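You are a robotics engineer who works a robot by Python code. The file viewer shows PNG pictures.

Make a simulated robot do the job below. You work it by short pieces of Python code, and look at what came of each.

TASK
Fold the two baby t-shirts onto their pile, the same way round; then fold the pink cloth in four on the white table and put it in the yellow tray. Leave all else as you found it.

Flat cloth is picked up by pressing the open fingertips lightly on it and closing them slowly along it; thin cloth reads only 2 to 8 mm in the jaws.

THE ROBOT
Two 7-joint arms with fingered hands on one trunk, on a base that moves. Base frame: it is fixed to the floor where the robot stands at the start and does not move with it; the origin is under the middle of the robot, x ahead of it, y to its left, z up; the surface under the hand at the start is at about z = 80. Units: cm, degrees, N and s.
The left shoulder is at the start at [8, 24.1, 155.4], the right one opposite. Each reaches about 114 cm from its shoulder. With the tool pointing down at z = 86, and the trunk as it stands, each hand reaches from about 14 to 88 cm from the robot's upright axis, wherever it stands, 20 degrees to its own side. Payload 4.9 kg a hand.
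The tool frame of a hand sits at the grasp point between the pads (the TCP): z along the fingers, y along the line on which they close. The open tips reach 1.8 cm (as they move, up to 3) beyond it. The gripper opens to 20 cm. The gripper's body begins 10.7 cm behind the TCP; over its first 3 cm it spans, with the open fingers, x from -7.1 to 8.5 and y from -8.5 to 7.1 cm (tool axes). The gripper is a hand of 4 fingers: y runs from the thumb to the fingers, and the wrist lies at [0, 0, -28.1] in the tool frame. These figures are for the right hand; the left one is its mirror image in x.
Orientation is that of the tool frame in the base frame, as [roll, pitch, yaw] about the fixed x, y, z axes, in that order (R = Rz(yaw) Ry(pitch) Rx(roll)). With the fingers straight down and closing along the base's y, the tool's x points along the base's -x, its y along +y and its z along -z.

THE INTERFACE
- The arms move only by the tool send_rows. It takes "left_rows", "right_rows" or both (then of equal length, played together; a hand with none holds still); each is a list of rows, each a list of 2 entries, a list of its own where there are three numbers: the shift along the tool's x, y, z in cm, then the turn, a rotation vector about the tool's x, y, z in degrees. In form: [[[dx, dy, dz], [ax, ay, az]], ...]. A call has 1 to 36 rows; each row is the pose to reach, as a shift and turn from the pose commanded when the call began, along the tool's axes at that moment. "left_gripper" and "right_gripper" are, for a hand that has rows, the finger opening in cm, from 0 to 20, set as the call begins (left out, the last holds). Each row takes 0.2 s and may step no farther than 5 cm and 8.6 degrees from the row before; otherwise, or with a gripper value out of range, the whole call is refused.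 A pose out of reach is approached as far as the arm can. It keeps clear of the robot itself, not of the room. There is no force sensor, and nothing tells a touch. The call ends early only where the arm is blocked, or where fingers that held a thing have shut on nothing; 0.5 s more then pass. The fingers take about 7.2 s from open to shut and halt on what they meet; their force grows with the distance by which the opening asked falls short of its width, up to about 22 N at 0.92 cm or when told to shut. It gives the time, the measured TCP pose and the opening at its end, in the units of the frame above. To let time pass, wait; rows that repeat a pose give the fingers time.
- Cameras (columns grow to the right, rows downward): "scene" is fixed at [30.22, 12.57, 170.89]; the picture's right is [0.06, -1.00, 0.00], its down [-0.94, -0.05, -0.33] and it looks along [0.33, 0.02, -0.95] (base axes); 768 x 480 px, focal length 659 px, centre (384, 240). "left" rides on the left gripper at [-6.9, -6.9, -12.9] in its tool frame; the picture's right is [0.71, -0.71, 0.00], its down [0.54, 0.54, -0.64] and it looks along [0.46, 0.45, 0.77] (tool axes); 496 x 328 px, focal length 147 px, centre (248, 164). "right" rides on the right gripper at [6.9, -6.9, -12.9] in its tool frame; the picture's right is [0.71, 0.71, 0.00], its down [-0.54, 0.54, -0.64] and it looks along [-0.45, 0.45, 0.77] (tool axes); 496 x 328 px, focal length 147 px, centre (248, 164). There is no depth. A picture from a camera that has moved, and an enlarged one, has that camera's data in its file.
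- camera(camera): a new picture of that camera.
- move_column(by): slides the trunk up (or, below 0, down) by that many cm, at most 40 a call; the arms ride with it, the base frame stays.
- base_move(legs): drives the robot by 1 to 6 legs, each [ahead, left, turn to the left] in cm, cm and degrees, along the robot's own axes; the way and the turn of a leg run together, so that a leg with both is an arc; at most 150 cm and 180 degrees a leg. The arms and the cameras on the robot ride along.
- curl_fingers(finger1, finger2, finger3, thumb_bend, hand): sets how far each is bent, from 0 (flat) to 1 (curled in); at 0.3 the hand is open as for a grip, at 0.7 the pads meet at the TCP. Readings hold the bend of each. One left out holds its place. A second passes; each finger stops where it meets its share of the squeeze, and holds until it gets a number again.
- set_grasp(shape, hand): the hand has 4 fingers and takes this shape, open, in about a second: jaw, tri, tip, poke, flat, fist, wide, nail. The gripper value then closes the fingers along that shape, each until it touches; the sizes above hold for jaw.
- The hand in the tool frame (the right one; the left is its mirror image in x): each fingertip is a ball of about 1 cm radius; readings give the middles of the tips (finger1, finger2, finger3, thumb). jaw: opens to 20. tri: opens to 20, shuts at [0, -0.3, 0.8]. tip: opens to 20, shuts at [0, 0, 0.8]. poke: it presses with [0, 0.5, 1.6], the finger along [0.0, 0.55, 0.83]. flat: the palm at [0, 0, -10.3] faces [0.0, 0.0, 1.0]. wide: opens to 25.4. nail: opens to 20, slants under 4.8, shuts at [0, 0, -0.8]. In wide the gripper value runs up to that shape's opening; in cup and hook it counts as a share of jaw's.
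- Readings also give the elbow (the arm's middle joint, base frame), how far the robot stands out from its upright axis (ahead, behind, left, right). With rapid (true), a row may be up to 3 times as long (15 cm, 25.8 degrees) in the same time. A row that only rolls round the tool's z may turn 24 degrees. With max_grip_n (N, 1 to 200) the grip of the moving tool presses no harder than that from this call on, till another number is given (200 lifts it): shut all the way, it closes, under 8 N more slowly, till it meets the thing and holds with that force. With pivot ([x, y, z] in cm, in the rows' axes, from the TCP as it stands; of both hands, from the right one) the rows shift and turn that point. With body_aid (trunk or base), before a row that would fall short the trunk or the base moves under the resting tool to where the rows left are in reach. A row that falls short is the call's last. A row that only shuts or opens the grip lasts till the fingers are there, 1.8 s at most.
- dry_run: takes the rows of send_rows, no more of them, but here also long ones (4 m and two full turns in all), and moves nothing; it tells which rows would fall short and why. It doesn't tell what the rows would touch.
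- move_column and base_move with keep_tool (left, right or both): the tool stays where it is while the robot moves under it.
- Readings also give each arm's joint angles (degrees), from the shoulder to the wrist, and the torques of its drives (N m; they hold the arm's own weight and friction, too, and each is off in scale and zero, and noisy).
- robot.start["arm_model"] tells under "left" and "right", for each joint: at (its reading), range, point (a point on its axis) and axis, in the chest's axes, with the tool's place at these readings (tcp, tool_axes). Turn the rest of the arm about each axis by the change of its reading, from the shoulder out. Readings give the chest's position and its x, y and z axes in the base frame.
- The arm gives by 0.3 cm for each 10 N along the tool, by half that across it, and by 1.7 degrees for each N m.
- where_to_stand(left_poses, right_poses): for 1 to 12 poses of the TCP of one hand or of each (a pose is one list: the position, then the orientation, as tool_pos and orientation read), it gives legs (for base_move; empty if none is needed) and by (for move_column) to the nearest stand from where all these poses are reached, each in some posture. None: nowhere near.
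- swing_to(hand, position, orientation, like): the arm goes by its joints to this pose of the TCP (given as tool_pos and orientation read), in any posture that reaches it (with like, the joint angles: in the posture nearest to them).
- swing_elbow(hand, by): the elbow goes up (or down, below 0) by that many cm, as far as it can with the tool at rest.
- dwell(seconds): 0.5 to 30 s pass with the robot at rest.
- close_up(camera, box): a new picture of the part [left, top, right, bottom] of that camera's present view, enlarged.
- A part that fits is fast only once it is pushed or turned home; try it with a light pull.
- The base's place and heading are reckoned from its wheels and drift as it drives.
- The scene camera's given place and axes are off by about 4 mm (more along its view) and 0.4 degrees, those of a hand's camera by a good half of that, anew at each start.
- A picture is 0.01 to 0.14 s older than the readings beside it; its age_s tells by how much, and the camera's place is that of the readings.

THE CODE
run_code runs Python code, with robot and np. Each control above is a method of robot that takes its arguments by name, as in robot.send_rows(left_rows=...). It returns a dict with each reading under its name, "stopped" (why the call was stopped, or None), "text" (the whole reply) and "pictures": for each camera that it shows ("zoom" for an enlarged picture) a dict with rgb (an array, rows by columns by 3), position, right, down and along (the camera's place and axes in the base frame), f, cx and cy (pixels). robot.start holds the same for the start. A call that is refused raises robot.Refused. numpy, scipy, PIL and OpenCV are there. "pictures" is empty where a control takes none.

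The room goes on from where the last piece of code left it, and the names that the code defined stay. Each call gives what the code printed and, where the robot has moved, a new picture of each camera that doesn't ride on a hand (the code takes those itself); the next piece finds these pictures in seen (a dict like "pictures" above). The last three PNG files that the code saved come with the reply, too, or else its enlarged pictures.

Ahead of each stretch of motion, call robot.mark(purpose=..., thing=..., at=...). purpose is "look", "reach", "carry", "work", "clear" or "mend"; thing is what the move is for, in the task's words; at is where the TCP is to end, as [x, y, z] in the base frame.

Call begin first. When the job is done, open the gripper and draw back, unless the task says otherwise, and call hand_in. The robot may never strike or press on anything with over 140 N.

Request:
begin()

```text
The code runs in /workdir/runs/start0.
time: 0.0
left_tool_pos: [30.69, 26.64, 103.13]
left_orientation: [179.9, 0.0, 179.8]
left_width: 19.99
left_shape: jaw
left_bend: [0.3, 0.3, 0.3, 0.3]
left_fingertips: [[-10.94, -0.02, 0.83], [-0.02, 11.08, 0.82], [11.04, 0.01, 0.86], [-0.03, -11.04, 0.76]]
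left_joint angles: [78.5, -43.6, -44.6, 146.3, -30.8, -109.1, 35.7]
left_joint torques: [0.0, -8.52, -5.1, 11.41, 0.13, -0.09, 0.17]
left_elbow: [5.1, -4.6, 121.0]
right_tool_pos: [58.65, -2.08, 91.57]
right_orientation: [179.9, -0.1, -180.0]
right_width: 19.99
right_shape: jaw
right_bend: [0.3, 0.3, 0.3, 0.3]
right_fingertips: [[10.96, -0.06, 0.81], [0.0, 10.84, 0.74], [-10.9, 0.03, 0.82], [-0.05, -11.04, 0.81]]
right_joint angles: [30.1, 29.8, -76.7, 92.5, 29.3, -98.6, -40.5]
right_joint torques: [1.75, 18.23, 6.92, 10.71, -0.07, 0.12, -0.05]
right_elbow: [30.0, -32.2, 117.1]
trunk travel left (down, up): [-57.2, 26.8]
robot x, y, heading: [-0.11, 0.14, 0.2]
stands out: [71.0, 30.0, 39.0, 41.0]
chest position: [0.42, -0.09, 155.43]
chest axes: [[1.0, -0.0001, -0.0027], [0.0001, 1.0, 0.0006], [0.0027, -0.0006, 1.0]]
at 0 s; pictures: scene
```

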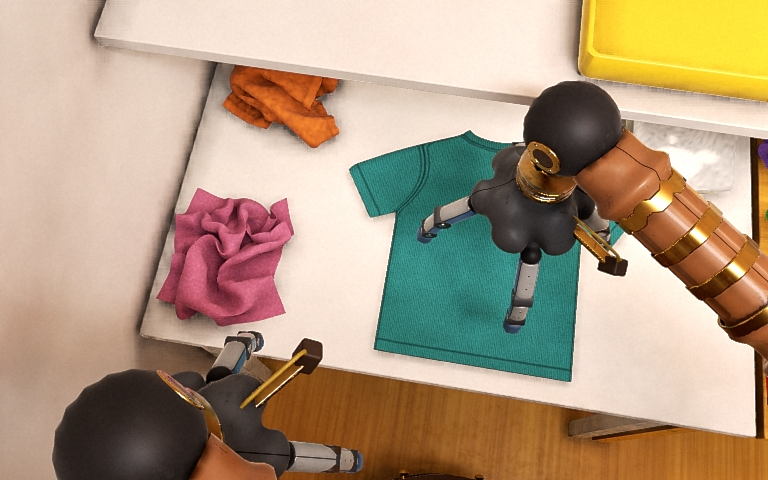

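```python
from PIL import Image
import json
print(robot.start.keys())
print(robot.start['arm_model'])
def save(p,name,scale=1):
    im=Image.fromarray(p['rgb'])
    if scale!=1: im=im.resize((int(im.width*scale),int(im.height*scale)),Image.LANCZOS)
    im.save(name)
L=robot.camera(camera='left'); R=robot.camera(camera='right')
print(L['text']); 
save(L['pictures']['left'],'l.png',2); save(R['pictures']['right'],'r.png',2)
S=robot.camera(camera='scene')
save(S['pictures']['scene'],'s.png',2)
print({k:v for k,v in S['pictures']['scene'].items() if k!='rgb'})
```

```text
dict_keys(['stopped', 'text', 'time', 'left_tool_pos', 'left_orientation', 'left_width', 'left_shape', 'left_bend', 'left_fingertips', 'left_joint angles', 'left_joint torques', 'left_elbow', 'right_tool_pos', 'right_orientation', 'right_width', 'right_shape', 'right_bend', 'right_fingertips', 'right_joint angles', 'right_joint torques', 'right_elbow', 'trunk travel left (down, up)', 'robot x, y, heading', 'stands out', 'chest position', 'chest axes', 'pictures', 'arm_model'])
{'left': {'at': [78.54, -43.63, -44.56, 146.3, -30.78, -109.13, 35.68], 'range': [[-107.0, 107.0], [-66.0, 124.0], [-147.0, 147.0], [2.0, 147.0], [-164.0, 164.0], [-115.0, 115.0], [-172.0, 172.0]], 'point': [[7.54, 24.19, 11.05], [7.57, 24.18, 0.02], [5.76, 15.1, -9.69], [4.81, -4.57, -34.37], [14.51, 5.26, -33.36], [29.99, 26.75, -24.08], [30.03, 26.76, -31.08]], 'axis': [[-0.0027, 0.0006, 1.0], [0.9801, -0.1987, 0.0028], [0.1351, 0.6767, 0.7238], [0.596, -0.6391, 0.4862], [-0.5516, -0.7659, -0.3305], [0.8107, -0.5855, 0.0038], [-0.0048, -0.0002, 1.0]], 'slides': [False, False, False, False, False, False, False], 'tcp': [30.13, 26.76, -52.15], 'tool_axes': [[-1.0, 0.0027, -0.0048], [0.0027, 1.0, 0.0002], [0.0048, 0.0002, -1.0]]}, 'right':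 {'at': [30.15, 29.83, -76.75, 92.49, 29.31, -98.61, -40.51], 'range': [[-107.0, 107.0], [-66.0, 124.0], [-147.0, 147.0], [2.0, 147.0], [-164.0, 164.0], [-115.0, 115.0], [-172.0, 172.0]], 'point': [[7.54, -24.0, 11.08], [7.57, -24.01, 0.05], [13.38, -27.37, -11.57], [29.65, -32.13, -38.21], [40.03, -23.1, -39.75], [58.02, -1.99, -35.46], [58.05, -1.98, -42.46]], 'axis': [[0.0027, -0.0006, -1.0], [-0.5022, -0.8648, -0.0009], [0.4326, -0.2503, -0.8662], [0.6137, -0.622, 0.4863], [0.6411, 0.7521, 0.1529], [0.7607, -0.649, 0.0029], [0.0043, 0.0006, -1.0]], 'slides': [False, False, False, False, False, False, False], 'tcp': [58.15, -1.97, -63.53], 'tool_axes': [[-1.0, -0.0007, -0.0043], [-0.0007, 1.0, 0.0006], [0.0043, 0.0006, -1.0]]}}
taken
{'position': array([ 30.22,  12.57, 170.89]), 'right': array([ 0.0578, -0.9983,  0.    ]), 'down': array([-0.9437, -0.0547, -0.3264]), 'along': array([ 0.3258,  0.0189, -0.9452]), 'f': 659.4, 'cx': 384.0, 'cy': 240.0, 'age_s': 0.102}
at 0 s; pictures: l.png, r.png, s.png
```

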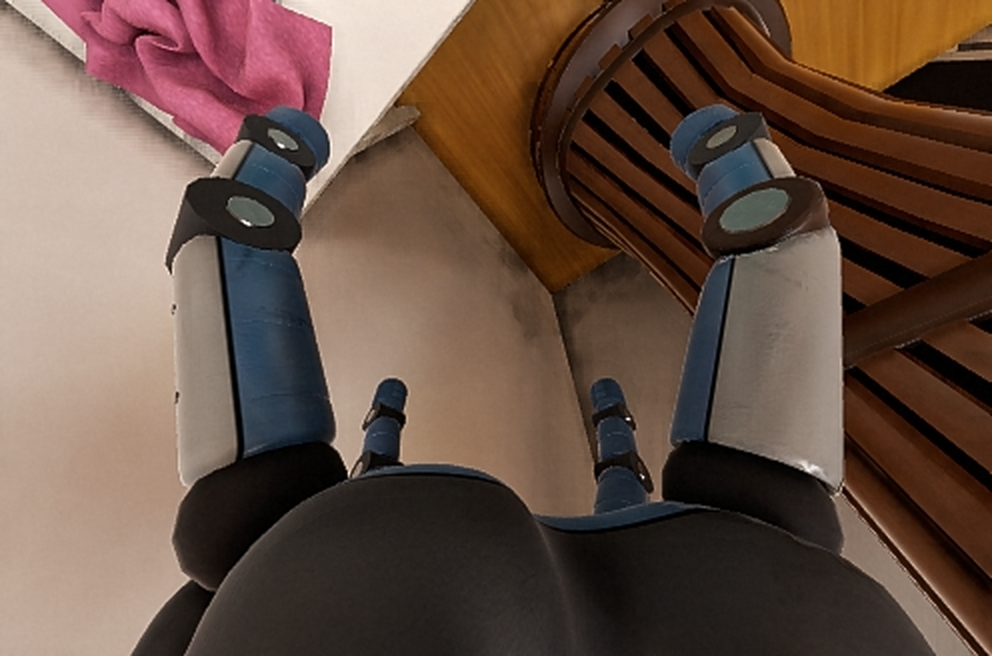

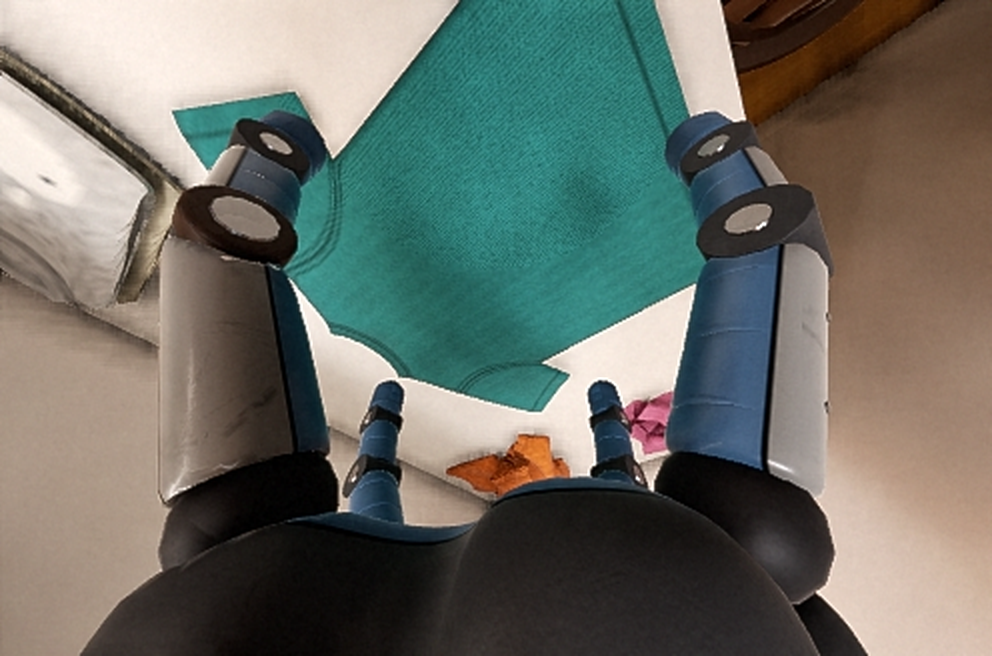

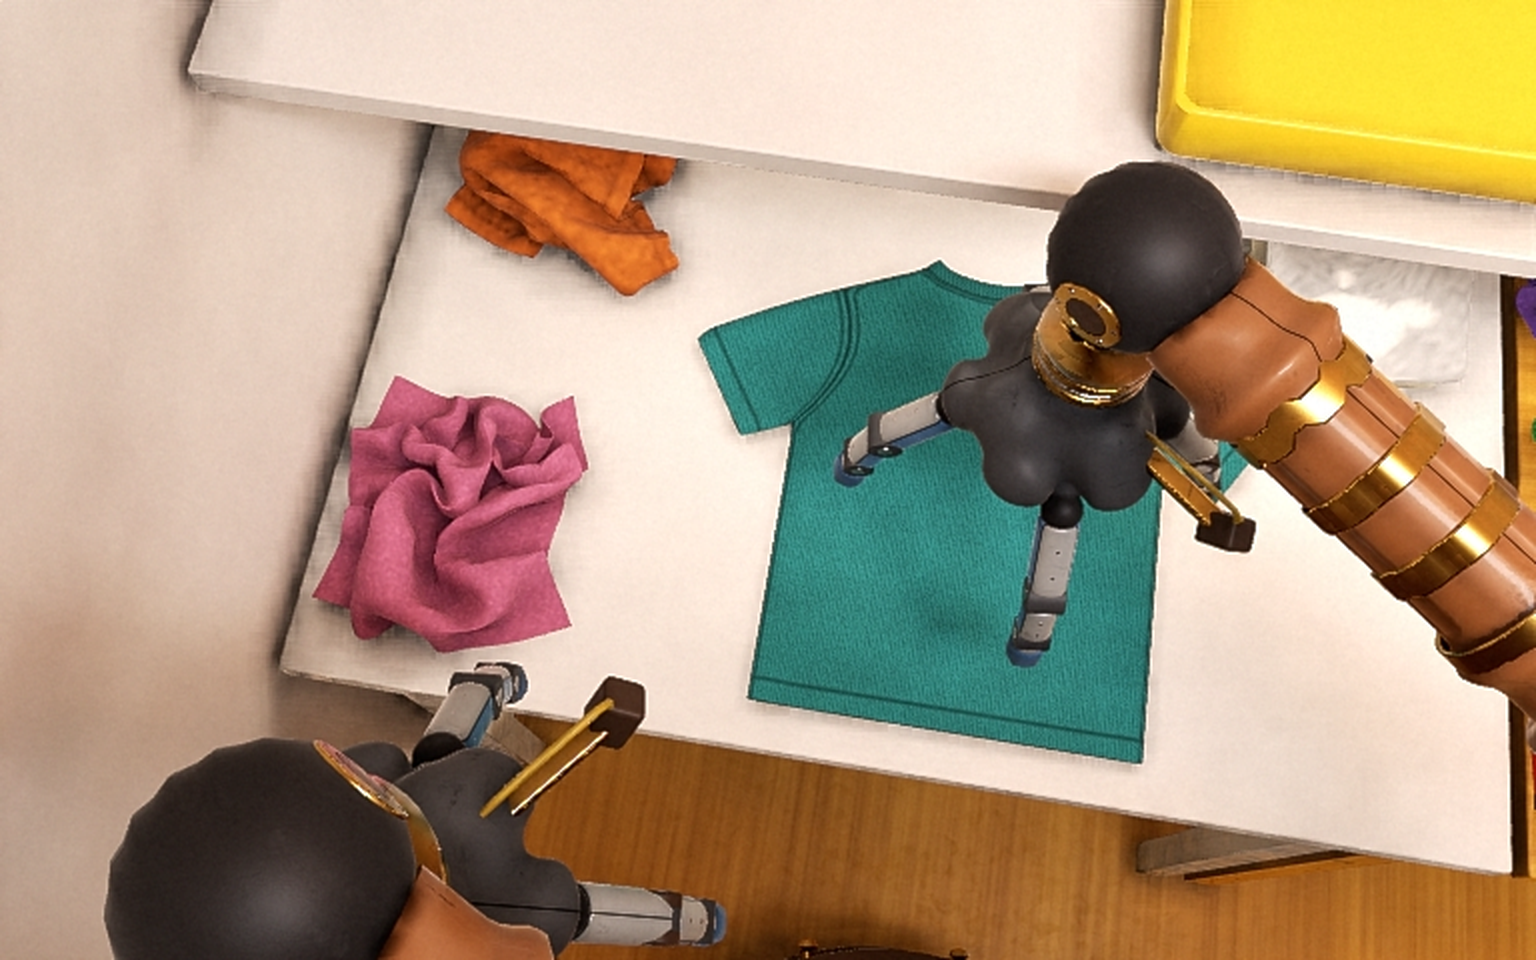

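```python
def ray(p,u,v):
    d=np.array(p['along'])+np.array(p['right'])*(u-p['cx'])/p['f']+np.array(p['down'])*(v-p['cy'])/p['f']
    return np.array(p['position']),d
def onz(p,u,v,z=80):
    o,d=ray(p,u,v); return o+d*(z-o[2])/d[2]
def proj(p,X):
    d=np.array(X)-np.array(p['position']); 
    return np.array([p['cx']+p['f']*(d@p['right'])/(d@p['along']),p['cy']+p['f']*(d@p['down'])/(d@p['along'])])
def tri(*obs):
    A=np.zeros((3,3));b=np.zeros(3)
    for p,u,v in obs:
        o,d=ray(p,u,v); d=d/np.linalg.norm(d); M=np.eye(3)-np.outer(d,d); A+=M;b+=M@o
    X=np.linalg.solve(A,b)
    return X,[np.round(proj(p,X)-[u,v],1) for p,u,v in obs]
np.set_printoptions(precision=2,suppress=True)
s0=S['pictures']['scene']; r0=R['pictures']['right']; l0=L['pictures']['left']
for n,(u,v) in dict(tblFL=(141,335),tblFR=(756,436),tblBL=(217,63),tblR=(751,140),hemL=(375,348),hemR=(571,381),pitL=(396,212),slv1=(349,169),slv2=(370,217),neckL=(470,131),or1=(314,147),or2=(222,105),or3=(339,80),pk1=(157,298),pk2=(285,313),pk3=(199,188),pk4=(287,198),pile1=(733,190),pile2=(634,125)).items():
    print(n,onz(s0,u,v))
z=robot.close_up(camera='scene',box=[588,70,768,250]); save(z['pictures']['zoom'],'z1.png')
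print(z['pictures']['zoom']['rgb'].shape)
z=robot.close_up(camera='right',box=[0,0,150,200]); save(z['pictures']['zoom'],'z2.png')
z=robot.close_up(camera='right',box=[160,150,360,280]); save(z['pictures']['zoom'],'z3.png')
```

```text
tblFL [45.66 47.28 80.  ]
tblFR [ 37.01 -36.31  80.  ]
tblBL [90.05 42.93 80.  ]
tblR [ 81.07 -41.05  80.  ]
hemL [45.73 14.71 80.  ]
hemR [ 42.79 -12.14  80.  ]
pitL [66.03 12.87 80.  ]
slv1 [72.6  20.34 80.  ]
slv2 [65.02 16.66 80.  ]
neckL [80.12  2.14 80.  ]
or1 [75.99 25.97 80.  ]
or2 [82.45 41.06 80.  ]
or3 [88.03 23.1  80.  ]
pk1 [51.02 45.96 80.  ]
pk2 [49.92 27.64 80.  ]
pk3 [68.18 42.55 80.  ]
pk4 [67.33 29.21 80.  ]
pile1 [ 72.48 -37.33  80.  ]
pile2 [ 82.64 -23.25  80.  ]
(480, 768, 3)
at 0 s; pictures: z1.png, z2.png, z3.png
```

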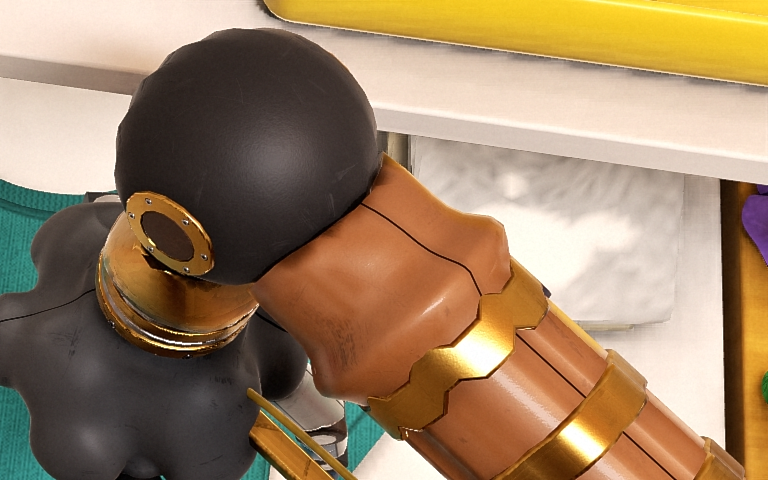

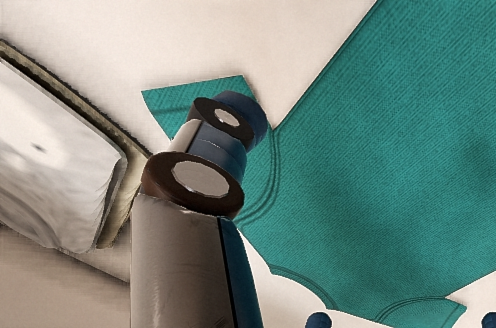

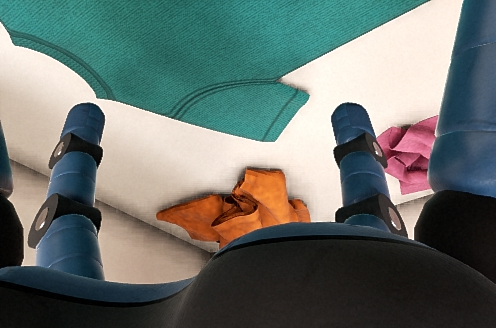

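```python
z=robot.close_up(camera='scene',box=[620,110,748,200]); save(z['pictures']['zoom'],'z1.png',1.5)
z=robot.close_up(camera='right',box=[0,10,110,180]); save(z['pictures']['zoom'],'z2.png',2.5)
z=robot.close_up(camera='scene',box=[80,0,360,175]); save(z['pictures']['zoom'],'z3.png',1.5)
th=np.radians(-5.8); ex=np.array([np.cos(th),np.sin(th),0]); ey=np.array([-np.sin(th),np.cos(th),0])
for zz in [80,85,90,95,100,105,110,115]:
    X=onz(s0,96,38,zz); Y=onz(s0,768,129,zz); print(zz,X,X@ex,X@ey,Y,Y@ex)
for n,(u,v) in dict(tblFL=(141,335),tblFR=(756,436),tblBL=(217,63),tblR=(751,140)).items():
    X=onz(s0,u,v);print(n,X@ex,X@ey)
print(r0['position'])
for n,(u,v) in dict(back1=(165,214),back2=(245,251),back3=(78,175),back4=(0,136),hem=(364,0),fe=(372,60),slv=(271,205),slv2=(285,186),pit=(271,180), sr1=(86.5,55.5),sr2=(148,46),pitR=(167,79)).items():
    X=onz(r0,u,v);print(n,X,X@ex,X@ey)
```

```text
80 [93.63 63.29 80.  ] 86.75257373074923 72.42938245478585 [ 83.14 -43.91  80.  ] 87.14937865572384
85 [90.14 60.5  85.  ] 83.56423858026332 69.30088588508956 [ 80.23 -40.81  85.  ] 83.93921465030479
90 [86.65 57.71 90.  ] 80.37590342977738 66.17238931539325 [ 77.32 -37.7   90.  ] 80.72905064488573
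95 [83.16 54.92 95.  ] 77.18756827929148 63.04389274569695 [ 74.4  -34.59  95.  ] 77.51888663946667
100 [ 79.68  52.13 100.  ] 73.99923312880559 59.91539617600065 [ 71.49 -31.48 100.  ] 74.30872263404763
105 [ 76.19  49.34 105.  ] 70.81089797831967 56.786899606304345 [ 68.58 -28.38 105.  ] 71.09855862862858
110 [ 72.7   46.55 110.  ] 67.62256282783378 53.65840303660805 [ 65.67 -25.27 110.  ] 67.88839462320952
115 [ 69.21  43.76 115.  ] 64.43422767734783 50.52990646691175 [ 62.76 -22.16 115.  ] 64.67823061779048
tblFL 40.64711167400098 51.65104381394882
tblFR 40.49405499913653 -32.38808298283292
tblBL 85.2462585857521 51.80493467106083
tblR 84.80035531271164 -32.64874451532218
[ 51.78  -9.03 104.51]
back1 [98.    1.81 80.  ] 97.31980476260703 11.704905385683665
back2 [101.69  39.29  80.  ] 97.19526573218548 49.36683383543738
back3 [ 96.36 -19.82  80.  ] 97.86715292971401 -9.981289040963075
back4 [ 94.16 -31.96  80.  ] 96.90814868781018 -22.276308025490966
hem [40.07 -2.24 80.  ] 40.0889202542606 1.8160930136863305
fe [41.21  4.42 80.  ] 40.55348004175024 8.563926641838222
slv [72.37 20.94 80.  ] 69.88432032150104 28.144155507959187
slv2 [64.81 17.14 80.  ] 62.74502605841959 23.59698796024307
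pit [65.91 13.01 80.  ] 64.25631241548194 19.59915889653425
sr1 [ 68.17 -23.15  80.  ] 70.16196089931701 -16.146234643492342
sr2 [ 61.34 -17.74  80.  ] 62.81469605445682 -11.45446058400033
pitR [ 63.19 -14.28  80.  ] 64.31077053417785 -7.817723162024637
at 0 s; pictures: z1.png, z2.png, z3.png
```

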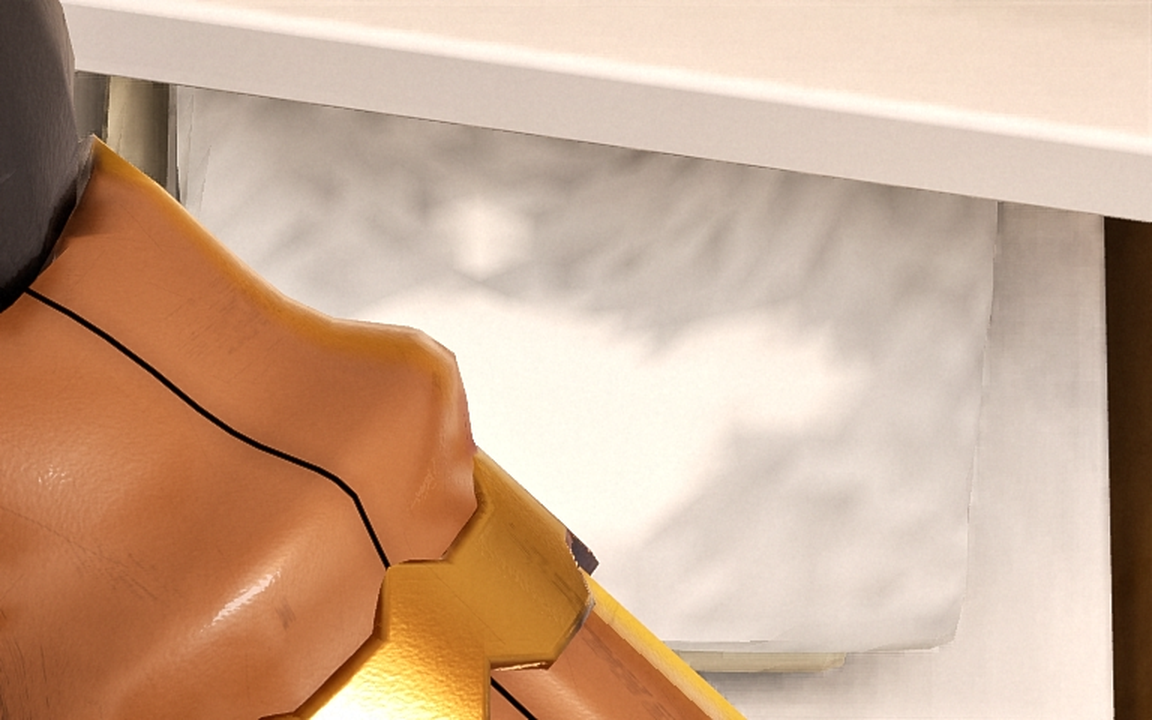

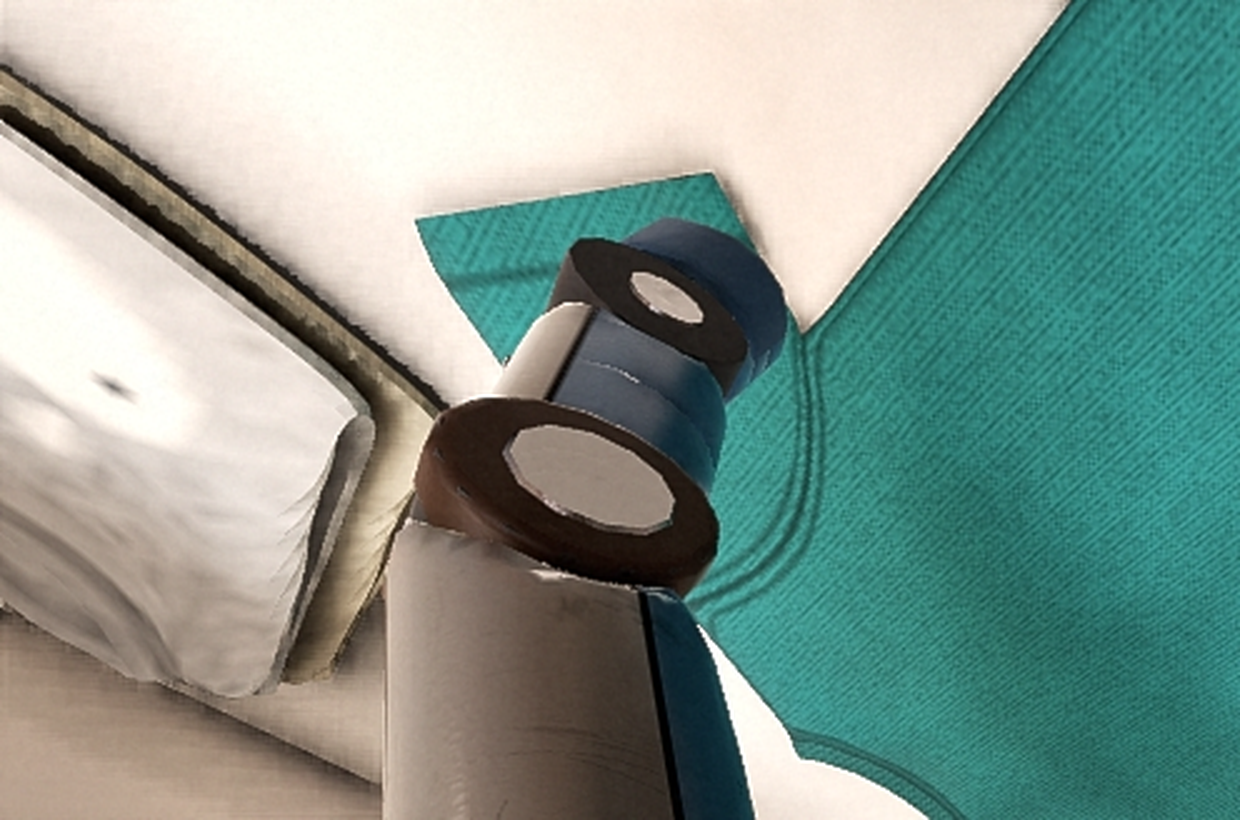

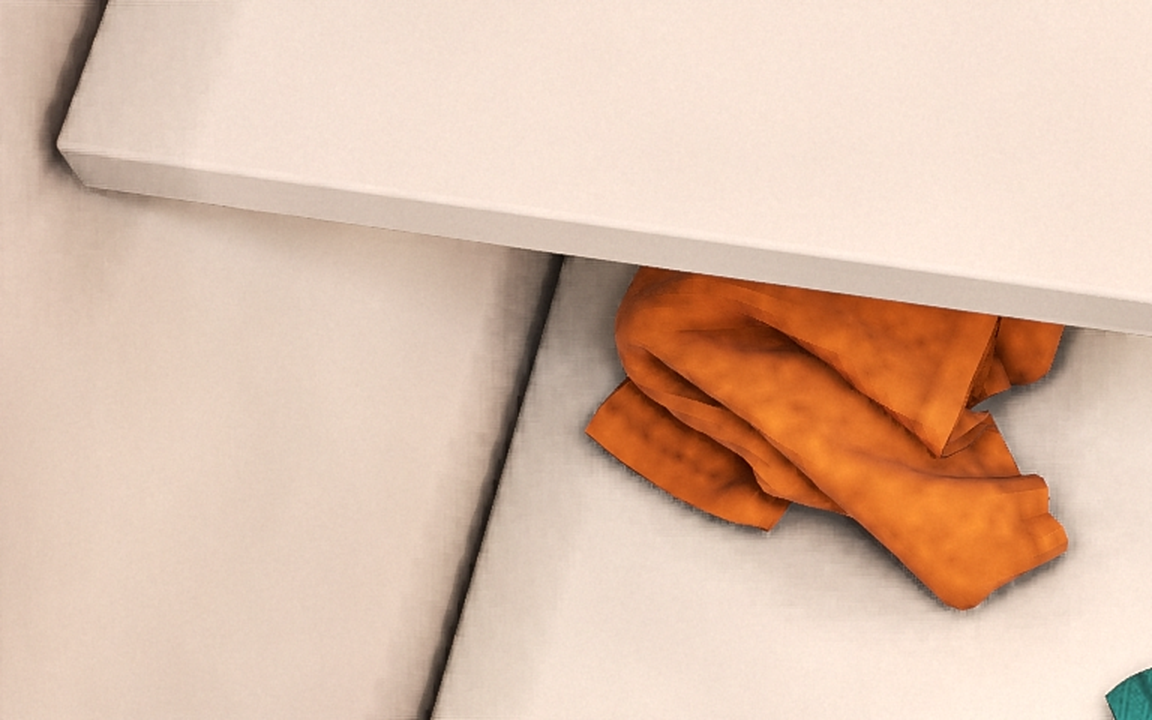

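```python
def T(X): X=np.array(X,float); return np.array([X@ex,X@ey,X[2]])
def B(a,b,z): return a*ex+b*ey+np.array([0,0,z])
for n,(u,v) in dict(w1=(207,66),w2=(240,106),corner=(276,146),w3=(308,129),w4=(470,35),w5=(495,24)).items():
    X=onz(l0,u,v,0);print(n,X,T(X))
z=robot.close_up(camera='left',box=[130,0,380,165]); save(z['pictures']['zoom'],'z1.png',2.5)
z=robot.close_up(camera='right',box=[0,120,250,328]); save(z['pictures']['zoom'],'z2.png',2.5)
z=robot.close_up(camera='scene',box=[130,170,330,345]); save(z['pictures']['zoom'],'z3.png',1.5)
for zz in (82,83,84,85):
  print(zz,[T(onz(s0,u,v,zz)) for u,v in [(733,191),(634,122),(739,136)]], [T(onz(r0,u,v,zz)) for u,v in [(0,34),(72,86),(50,152),(30,148)]])
```

```text
w1 [47.53 48.12  0.  ] [42.42 52.67  0.  ]
w2 [14.43 51.75  0.  ] [ 9.13 52.95  0.  ]
corner [-34.36  54.92   0.  ] [-39.73  51.16   0.  ]
w3 [-40.11  24.77   0.  ] [-42.4   20.59   0.  ]
w4 [-54.02 -74.8    0.  ] [-46.18 -79.88   0.  ]
w5 [-57.55 -85.01   0.  ] [-48.67 -90.39   0.  ]
82 [array([ 74.68, -28.81,  82.  ]), array([ 83.86, -14.09,  82.  ]), array([ 83.97, -29.81,  82.  ])] [array([ 74.04, -22.02,  82.  ]), array([ 74.25, -15.27,  82.  ]), array([ 91.01, -14.59,  82.  ]), array([ 92.67, -17.09,  82.  ])]
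83 [array([ 74.17, -28.31,  83.  ]), array([ 83.24, -13.76,  83.  ]), array([ 83.35, -29.3 ,  83.  ])] [array([ 73.08, -21.21,  83.  ]), array([ 73.28, -14.75,  83.  ]), array([ 89.3 , -14.11,  83.  ]), array([ 90.88, -16.5 ,  83.  ])]
84 [array([ 73.65, -27.81,  84.  ]), array([ 82.62, -13.42,  84.  ]), array([ 82.72, -28.79,  84.  ])] [array([ 72.12, -20.39,  84.  ]), array([ 72.31, -14.24,  84.  ]), array([ 87.58, -13.63,  84.  ]), array([ 89.09, -15.91,  84.  ])]
85 [array([ 73.13, -27.31,  85.  ]), array([ 82.  , -13.09,  85.  ]), array([ 82.1 , -28.28,  85.  ])] [array([ 71.16, -19.58,  85.  ]), array([ 71.34, -13.73,  85.  ]), array([ 85.87, -13.15,  85.  ]), array([ 87.3 , -15.32,  85.  ])]
at 0 s; pictures: z1.png, z2.png, z3.png
```

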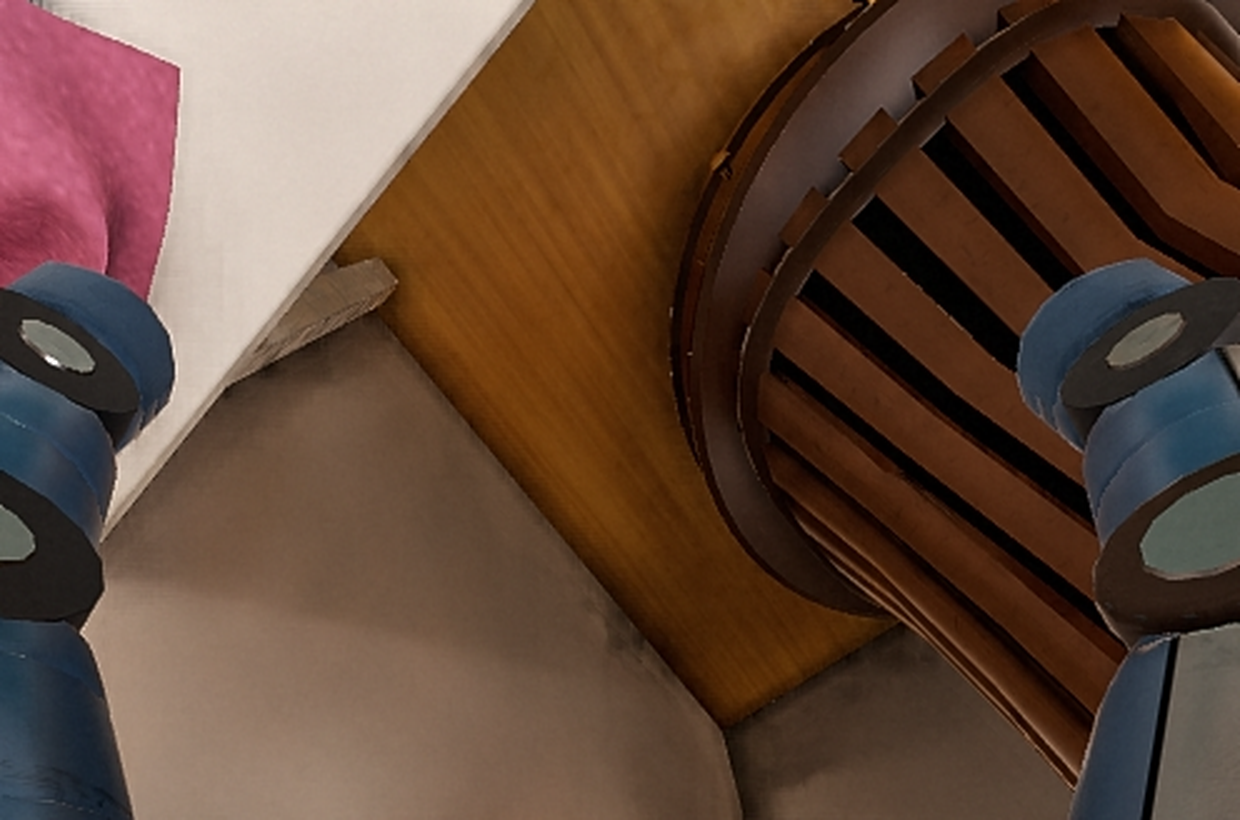

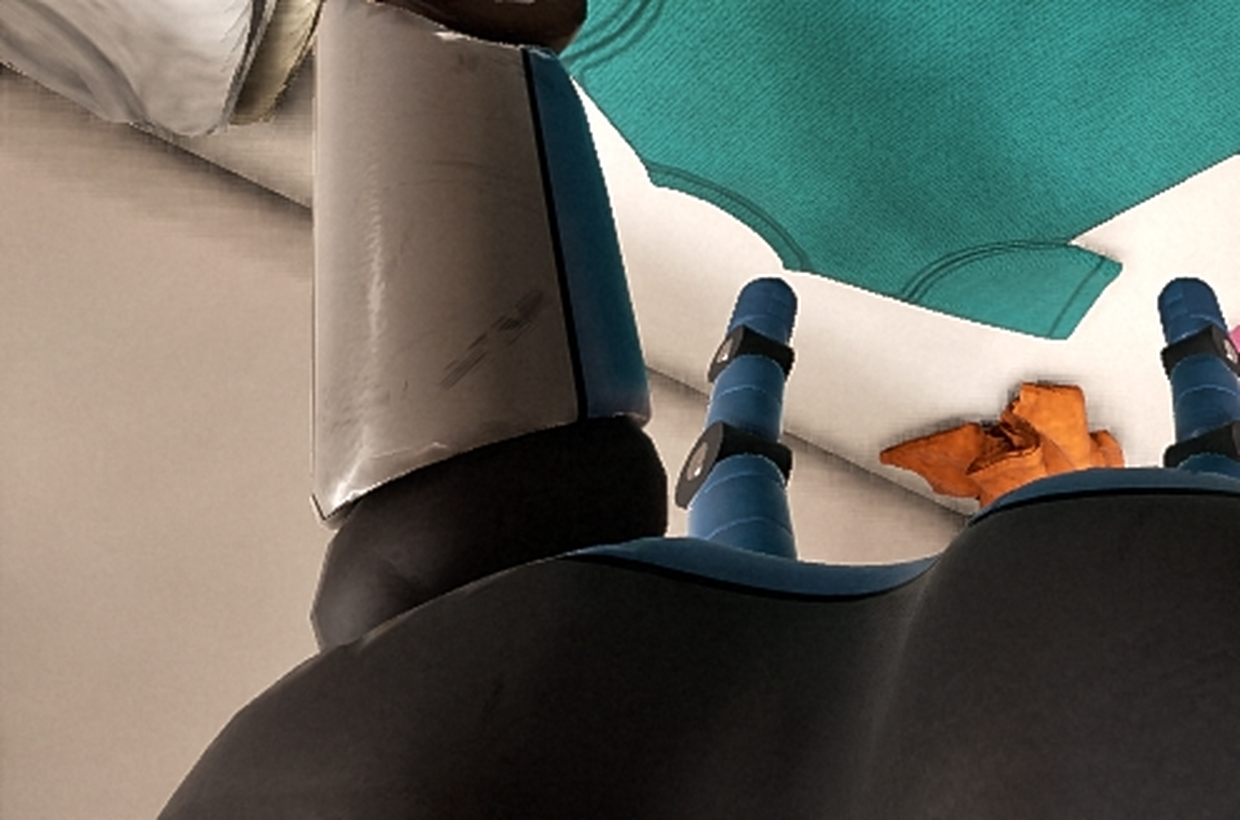

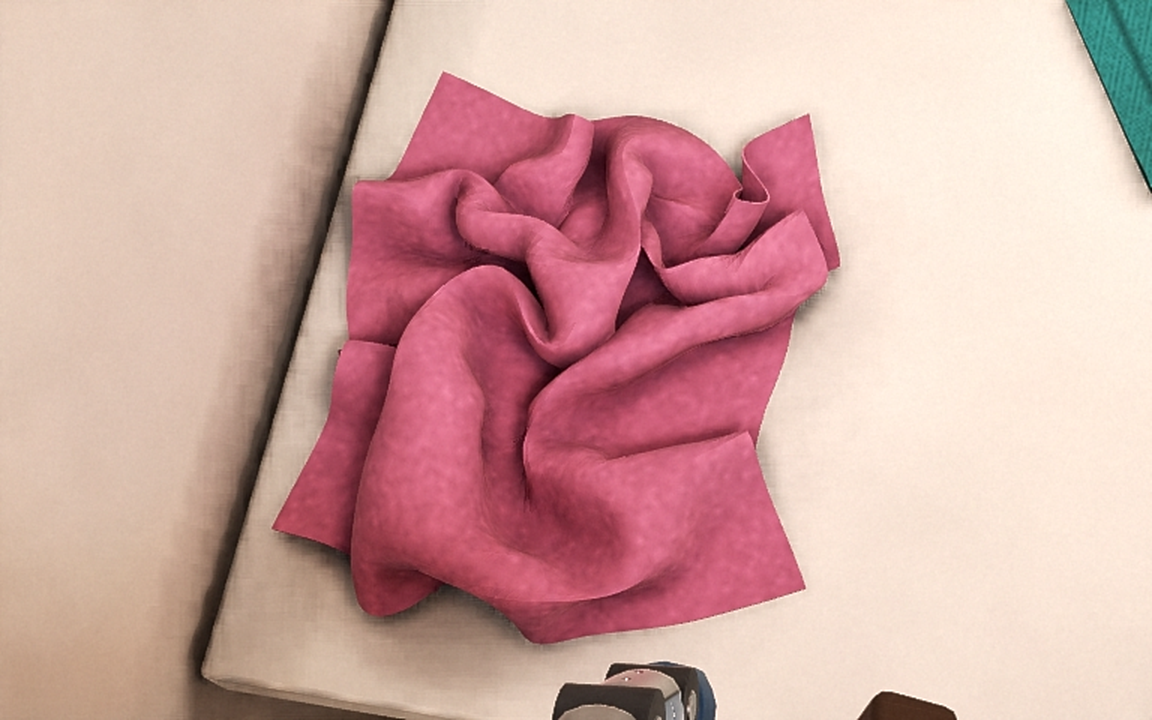

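```python
import cv2
from scipy.spatial.transform import Rotation as Rot
from scipy.interpolate import CubicSpline, PchipInterpolator
RT=np.array([ex,ey,[0,0,1]]).T   # table -> base
def Rtool(psi,tau,sig=0):
    p=np.radians(psi); y=np.array([np.cos(p),np.sin(p),0]); z=np.array([0,0,-1.]); x=np.cross(y,z)
    R0=np.array([x,y,z]).T
    # sig>0: wrist leans toward tool +y ; tau>0: wrist leans toward tool +x
    return R0@Rot.from_euler('x',sig,degrees=True).as_matrix()@Rot.from_euler('y',-tau,degrees=True).as_matrix()
def angles(Rm,near=0):
    y=Rm[:,1]; psi=np.degrees(np.arctan2(y[1],y[0])); sig=np.degrees(np.arcsin(-y[2]))
    M=Rtool(psi,0,sig).T@Rm; tau=-np.degrees(np.arctan2(M[0,2],M[0,0]))
    psi=near+(psi-near+180)%360-180
    return psi,tau,sig
last=dict(robot.start); cur={}
def meas(h,r=None):
    r=r or last
    Rm=RT.T@Rot.from_euler('xyz',r[h+'_orientation'],degrees=True).as_matrix()
    return np.r_[T(r[h+'_tool_pos']),angles(Rm,cur[h][3] if h in cur else 90)]
for h in ('left','right'): cur[h]=meas(h)
def tips(h,r=None):
    r=r or last; m=meas(h,r); return m[:3]+np.array(r[h+'_fingertips'])@Rtool(*m[3:]).T
def upd(r):
    for k,v in r.items():
        if k not in('pictures',): last[k]=v
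    return r
def rep(hs=('left','right')):
    for h in hs:
        m=meas(h); w=m[:3]-28.1*Rtool(*m[3:])[:,2]
        print(h,'pose',m,'err',m[:3]-cur[h][:3],'w',last[h+'_width'],'bend',last[h+'_bend'])
        print('   wrist',w,'elbow',T(last[h+'_elbow']),'q',last[h+'_joint angles'])
    print('t',last['time'],'stopped',last.get('stopped'))
def plan(wp,v=4.0,w=7.5,n=None,ease=True):
    hs=list(wp); P={h:np.array([cur[h]]+[np.r_[p,np.zeros(6-len(p))] for p in wp[h]],float) for h in hs}
    def seglen(Q):
        d=np.linalg.norm(np.diff(Q[:,:3],axis=0),axis=1)/v
        Rs=[Rtool(*q[3:]) for q in Q]
        e=np.array([np.degrees(Rot.from_matrix(Rs[i].T@Rs[i+1]).magnitude()) for i in range(len(Q)-1)])/w
        return np.maximum(d,e)
    L=np.max([np.maximum(seglen(P[h]),np.abs(np.diff(P[h][:,3]))/w) for h in hs],axis=0)+1e-3
    s=np.r_[0,np.cumsum(L)]; sp={h:PchipInterpolator(s,P[h]) for h in hs}
    ss=np.linspace(0,s[-1],300); c=np.r_[0,np.cumsum(np.max([seglen(sp[h](ss)) for h in hs],axis=0)+1e-9)]
    if n is None: n=max(1,int(np.ceil(c[-1]+(2 if ease and c[-1]>1.5 else 0))))
    k=np.arange(1,n+1); vel=np.minimum(1,np.minimum(k,n+1-k)/3) if ease else np.ones(n)
    u=np.cumsum(vel)/vel.sum()*c[-1]
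    return {h:sp[h](np.interp(u,c,ss)) for h in hs}
def rows_of(h,Q):
    c=cur[h]; R0=Rtool(*c[3:])
    return [[[round(float(x),3) for x in R0.T@(q[:3]-c[:3])],[round(float(x),3) for x in Rot.from_matrix(R0.T@Rtool(*q[3:])).as_rotvec(degrees=True)]] for q in Q]
def play(Q,**kw):
    n=len(next(iter(Q.values())))
    for i in range(0,n,36):
        a={h+'_rows':rows_of(h,Q[h][i:i+36]) for h in Q}
        r=upd(robot.send_rows(**a,**(kw if i==0 else {})))
        for h in Q: cur[h]=Q[h][i:i+36][-1].copy()
        if r['stopped']:
            print('STOPPED',r['text'][:700])
            for h in Q: cur[h]=meas(h)
            return r
    return r
def move(left=None,right=None,v=4.0,w=7.5,n=None,ease=True,**kw):
    wp={h:p for h,p in(('left',left),('right',right)) if p is not None}
    return play(plan(wp,v,w,n,ease),**kw)
def dry(left=None,right=None,v=4.0,w=7.5):
    wp={h:p for h,p in(('left',left),('right',right)) if p is not None}
    Q=plan(wp,v,w); r=robot.dry_run(**{h+'_rows':rows_of(h,Q[h][:36]) for h in Q}); print(len(next(iter(Q.values()))),'rows:',r['text'][:600]); return Q
def mark(p,thing,at): robot.mark(purpose=p,thing=thing,at=[round(float(x),1) for x in B(*at[:3])])
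def curl(h,**k): return upd(robot.curl_fingers(hand=h,**k))
def cam(c): 
    return robot.camera(camera=c)['pictures'][c]
def zoom(c,box): return robot.close_up(camera=c,box=[int(x) for x in box])['pictures']['zoom']
def topview(p,name,a=(38,90),b=(-34,54),z=80.2,k=14,pts=(),grid=True):
    A,Bb=np.meshgrid(a[1]-np.arange(int((a[1]-a[0])*k))/k,b[1]-np.arange(int((b[1]-b[0])*k))/k,indexing='ij')
    X=A[...,None]*ex+Bb[...,None]*ey+np.array([0,0,z])-p['position']
    d=np.maximum(X@p['along'],1e-3); u=p['cx']+p['f']*(X@p['right'])/d-0.5; vv=p['cy']+p['f']*(X@p['down'])/d-0.5
    im=cv2.remap(p['rgb'],u.astype('f4'),vv.astype('f4'),cv2.INTER_CUBIC); raw=im.copy()
    if grid:
        ov=im.copy()
        for aa in range(int(np.ceil(a[0]/5)*5),int(a[1])+1,5): cv2.line(ov,(0,int((a[1]-aa)*k)),(im.shape[1],int((a[1]-aa)*k)),(0,0,255),1)
        for bb in range(int(np.ceil(b[0]/5)*5),int(b[1])+1,5): cv2.line(ov,(int((b[1]-bb)*k),0),(int((b[1]-bb)*k),im.shape[0]),(0,0,255),1)
        im=cv2.addWeighted(ov,0.25,im,0.75,0)
        for aa in range(int(np.ceil(a[0]/5)*5),int(a[1])+1,5): cv2.putText(im,str(aa),(2,int((a[1]-aa)*k)+4),0,0.5,(0,0,255),1,cv2.LINE_AA)
        for bb in range(int(np.ceil(b[0]/5)*5),int(b[1])+1,5): cv2.putText(im,str(bb),(int((b[1]-bb)*k)-10,14),0,0.5,(0,0,255),1,cv2.LINE_AA)
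    for q in pts: cv2.circle(im,(int((b[1]-q[1])*k),int((a[1]-q[0])*k)),4,(255,0,0),-1)
    if name: Image.fromarray(im).save(name)
    return raw
def look(name='top.png',a=(38,88),b=(-34,54),z=80.2,k=None,pts=(),grid=True):
    C=np.array([proj(s0,B(aa,bb,z)) for aa in a for bb in b]); lo=np.maximum(C.min(0)-4,0); hi=np.minimum(C.max(0)+4,[768,480])
    p=zoom('scene',[*lo,*hi]) if (hi-lo)[0]<700 and (hi-lo)[1]<440 else cam('scene')
    k=k or min(1150/(b[1]-b[0]),850/(a[1]-a[0]))
    topview(p,name,a,b,z,k,pts,grid); return p
print(cur)
mark('reach','teal baby t-shirt',(47.5,18.3,82))
r=curl('left',finger1=0,finger3=1,finger2=0.6,thumb_bend=0.6)
print(r['text'])
save(cam('left'),'l.png',2)
look()
```

```text
{'left': array([ 27.84,  29.61, 103.13,  95.6 ,  -0.  ,  -0.1 ]), 'right': array([58.56,  3.86, 91.57, 95.8 , -0.1 , -0.1 ])}
time: 2.0
left_tool_pos: [30.6, 26.71, 103.18]
left_orientation: [179.9, -0.1, 179.8]
left_width: 12.96
left_shape: fingers
left_bend: [0.07, 0.59, 0.61, 0.6]
left_fingertips: [[-13.87, 0.04, -0.98], [0.0, 3.55, 0.96], [3.3, -0.01, 0.79], [0.0, -3.34, 0.79]]
left_joint angles: [78.5, -43.6, -44.5, 146.4, -30.8, -109.2, 35.6]
left_joint torques: [0.18, -8.37, -5.55, 11.21, 0.06, -0.06, 0.19]
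left_elbow: [5.1, -4.6, 121.0]
right_tool_pos: [58.64, -2.03, 91.59]
right_orientation: [179.9, -0.1, -180.0]
right_width: 19.99
right_shape: jaw
right_bend: [0.3, 0.3, 0.3, 0.3]
right_fingertips: [[10.96, -0.06, 0.81], [0.0, 10.84, 0.74], [-10.9, 0.03, 0.82], [-0.05, -11.04, 0.81]]
right_joint angles: [30.0, 29.9, -76.7, 92.5, 29.4, -98.6, -40.5]
right_joint torques: [1.46, 19.32, 6.68, 10.66, -0.03, 0.21, -0.04]
right_elbow: [30.0, -32.2, 117.1]
trunk travel left (down, up): [-57.2, 26.8]
robot x, y, heading: [-0.11, 0.14, 0.2]
stands out: [71.0, 30.0, 35.0, 41.0]
chest position: [0.42, -0.09, 155.43]
chest axes: [[1.0, -0.0001, -0.0027], [0.0001, 1.0, 0.0005], [0.0027, -0.0005, 1.0]]
at 2 s; pictures: scene, l.png, top.png
```

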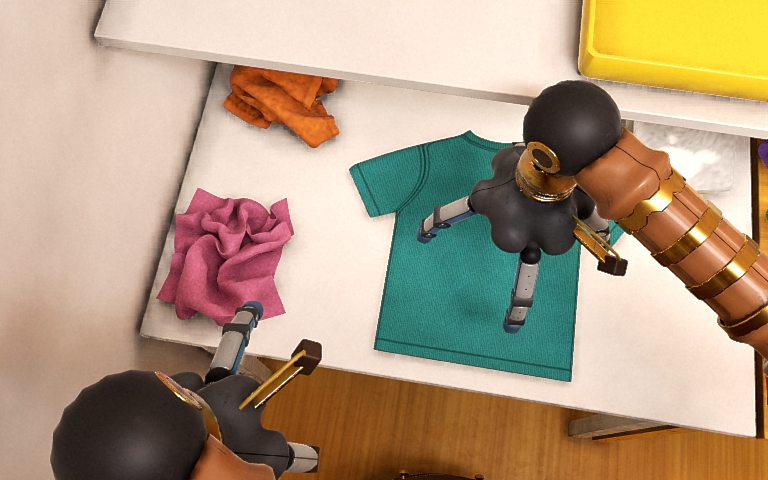

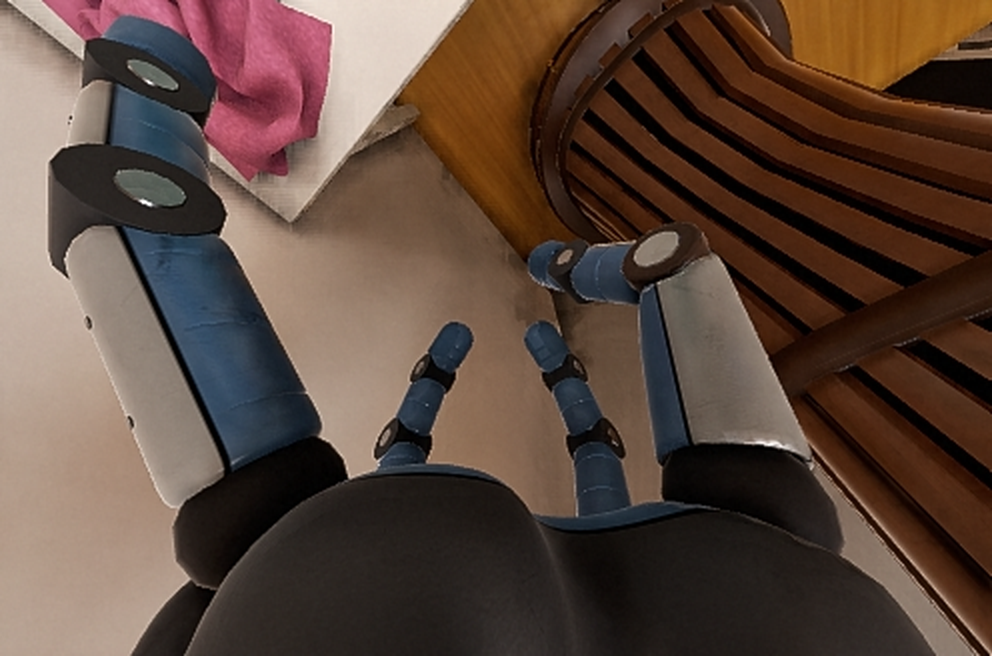

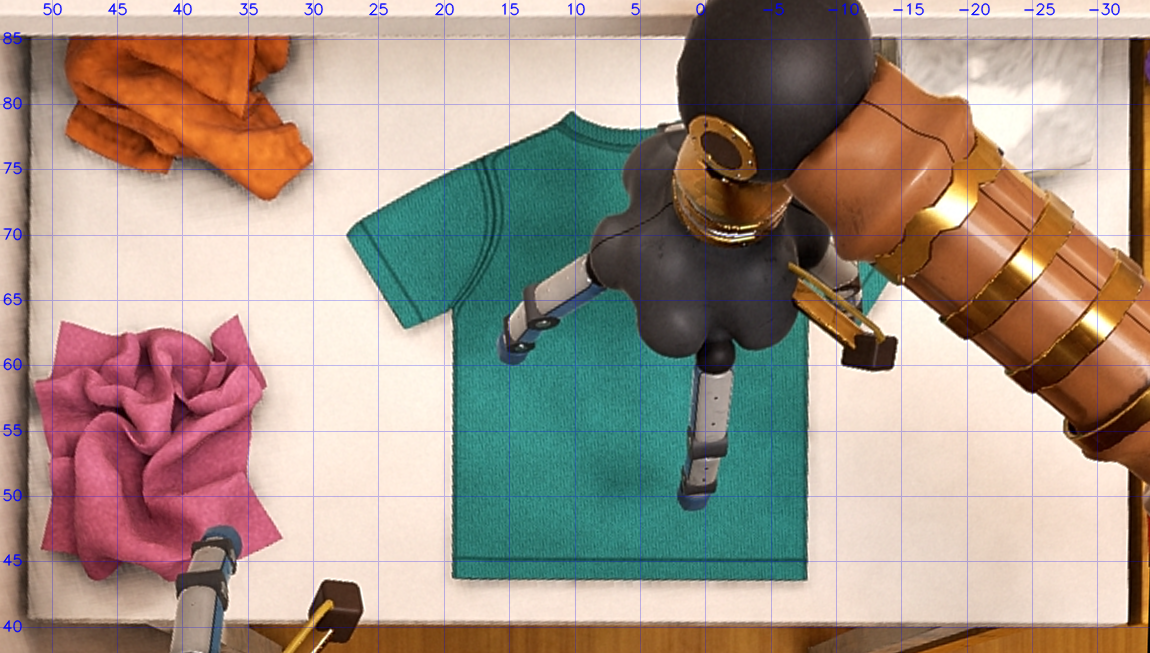

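```python
r=upd(robot.dwell(seconds=0.5)); print(r['time'],r['left_bend'],r['left_fingertips'],r['left_width'])
```

```text
2.6 [0.07, 0.6, 0.72, 0.6] [[-13.87, 0.04, -0.98], [-0.01, 3.43, 0.84], [1.51, -0.08, -0.16], [0.0, -3.34, 0.79]] 12.96
at 3 s; pictures: scene
```

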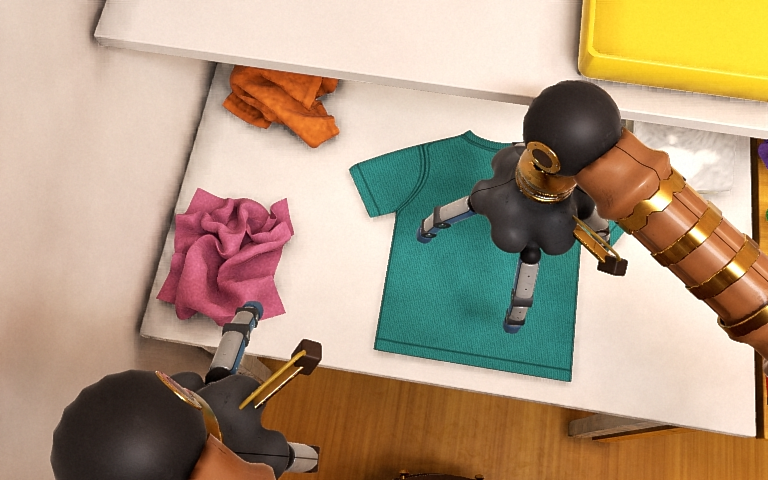

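```python
Q=dry(left=[(38,27,103,0,0)])
mark('reach','teal baby t-shirt',(47.5,18.3,82))
play(Q); rep(); print(last['left_fingertips'])
l1=cam('left'); save(l1,'l.png',2)
```

```text
15 rows: every row is in reach
left fingertips at the last pose, as now bent (base frame): [[39.0, 9.3, 104.0], [43.9, 22.7, 102.2], [40.6, 24.6, 103.2], [37.1, 23.4, 102.2]]
left pose [ 37.9   27.01 103.04   0.    -0.     0.1 ] err [-0.1   0.01  0.04] w 12.96 bend [0.07, 0.6, 1.0, 0.6]
   wrist [ 37.95  27.01 131.14] elbow [ 11.88  -4.12 121.6 ] q [89.4, -43.3, -63.3, 135.7, -40.0, -107.8, -54.3]
right pose [58.55  3.86 91.6  95.8  -0.1  -0.1 ] err [-0.01 -0.    0.03] w 19.99 bend [0.3, 0.3, 0.3, 0.3]
   wrist [ 58.6    3.81 119.7 ] elbow [ 33.   -29.01 117.1 ] q [30.2, 29.8, -76.7, 92.6, 29.3, -98.7, -40.5]
t 6.0 stopped None
[[-13.87, 0.04, -0.98], [-0.01, 3.43, 0.84], [-2.59, 0.04, -5.76], [0.0, -3.34, 0.79]]
at 6 s; pictures: scene, l.png
```

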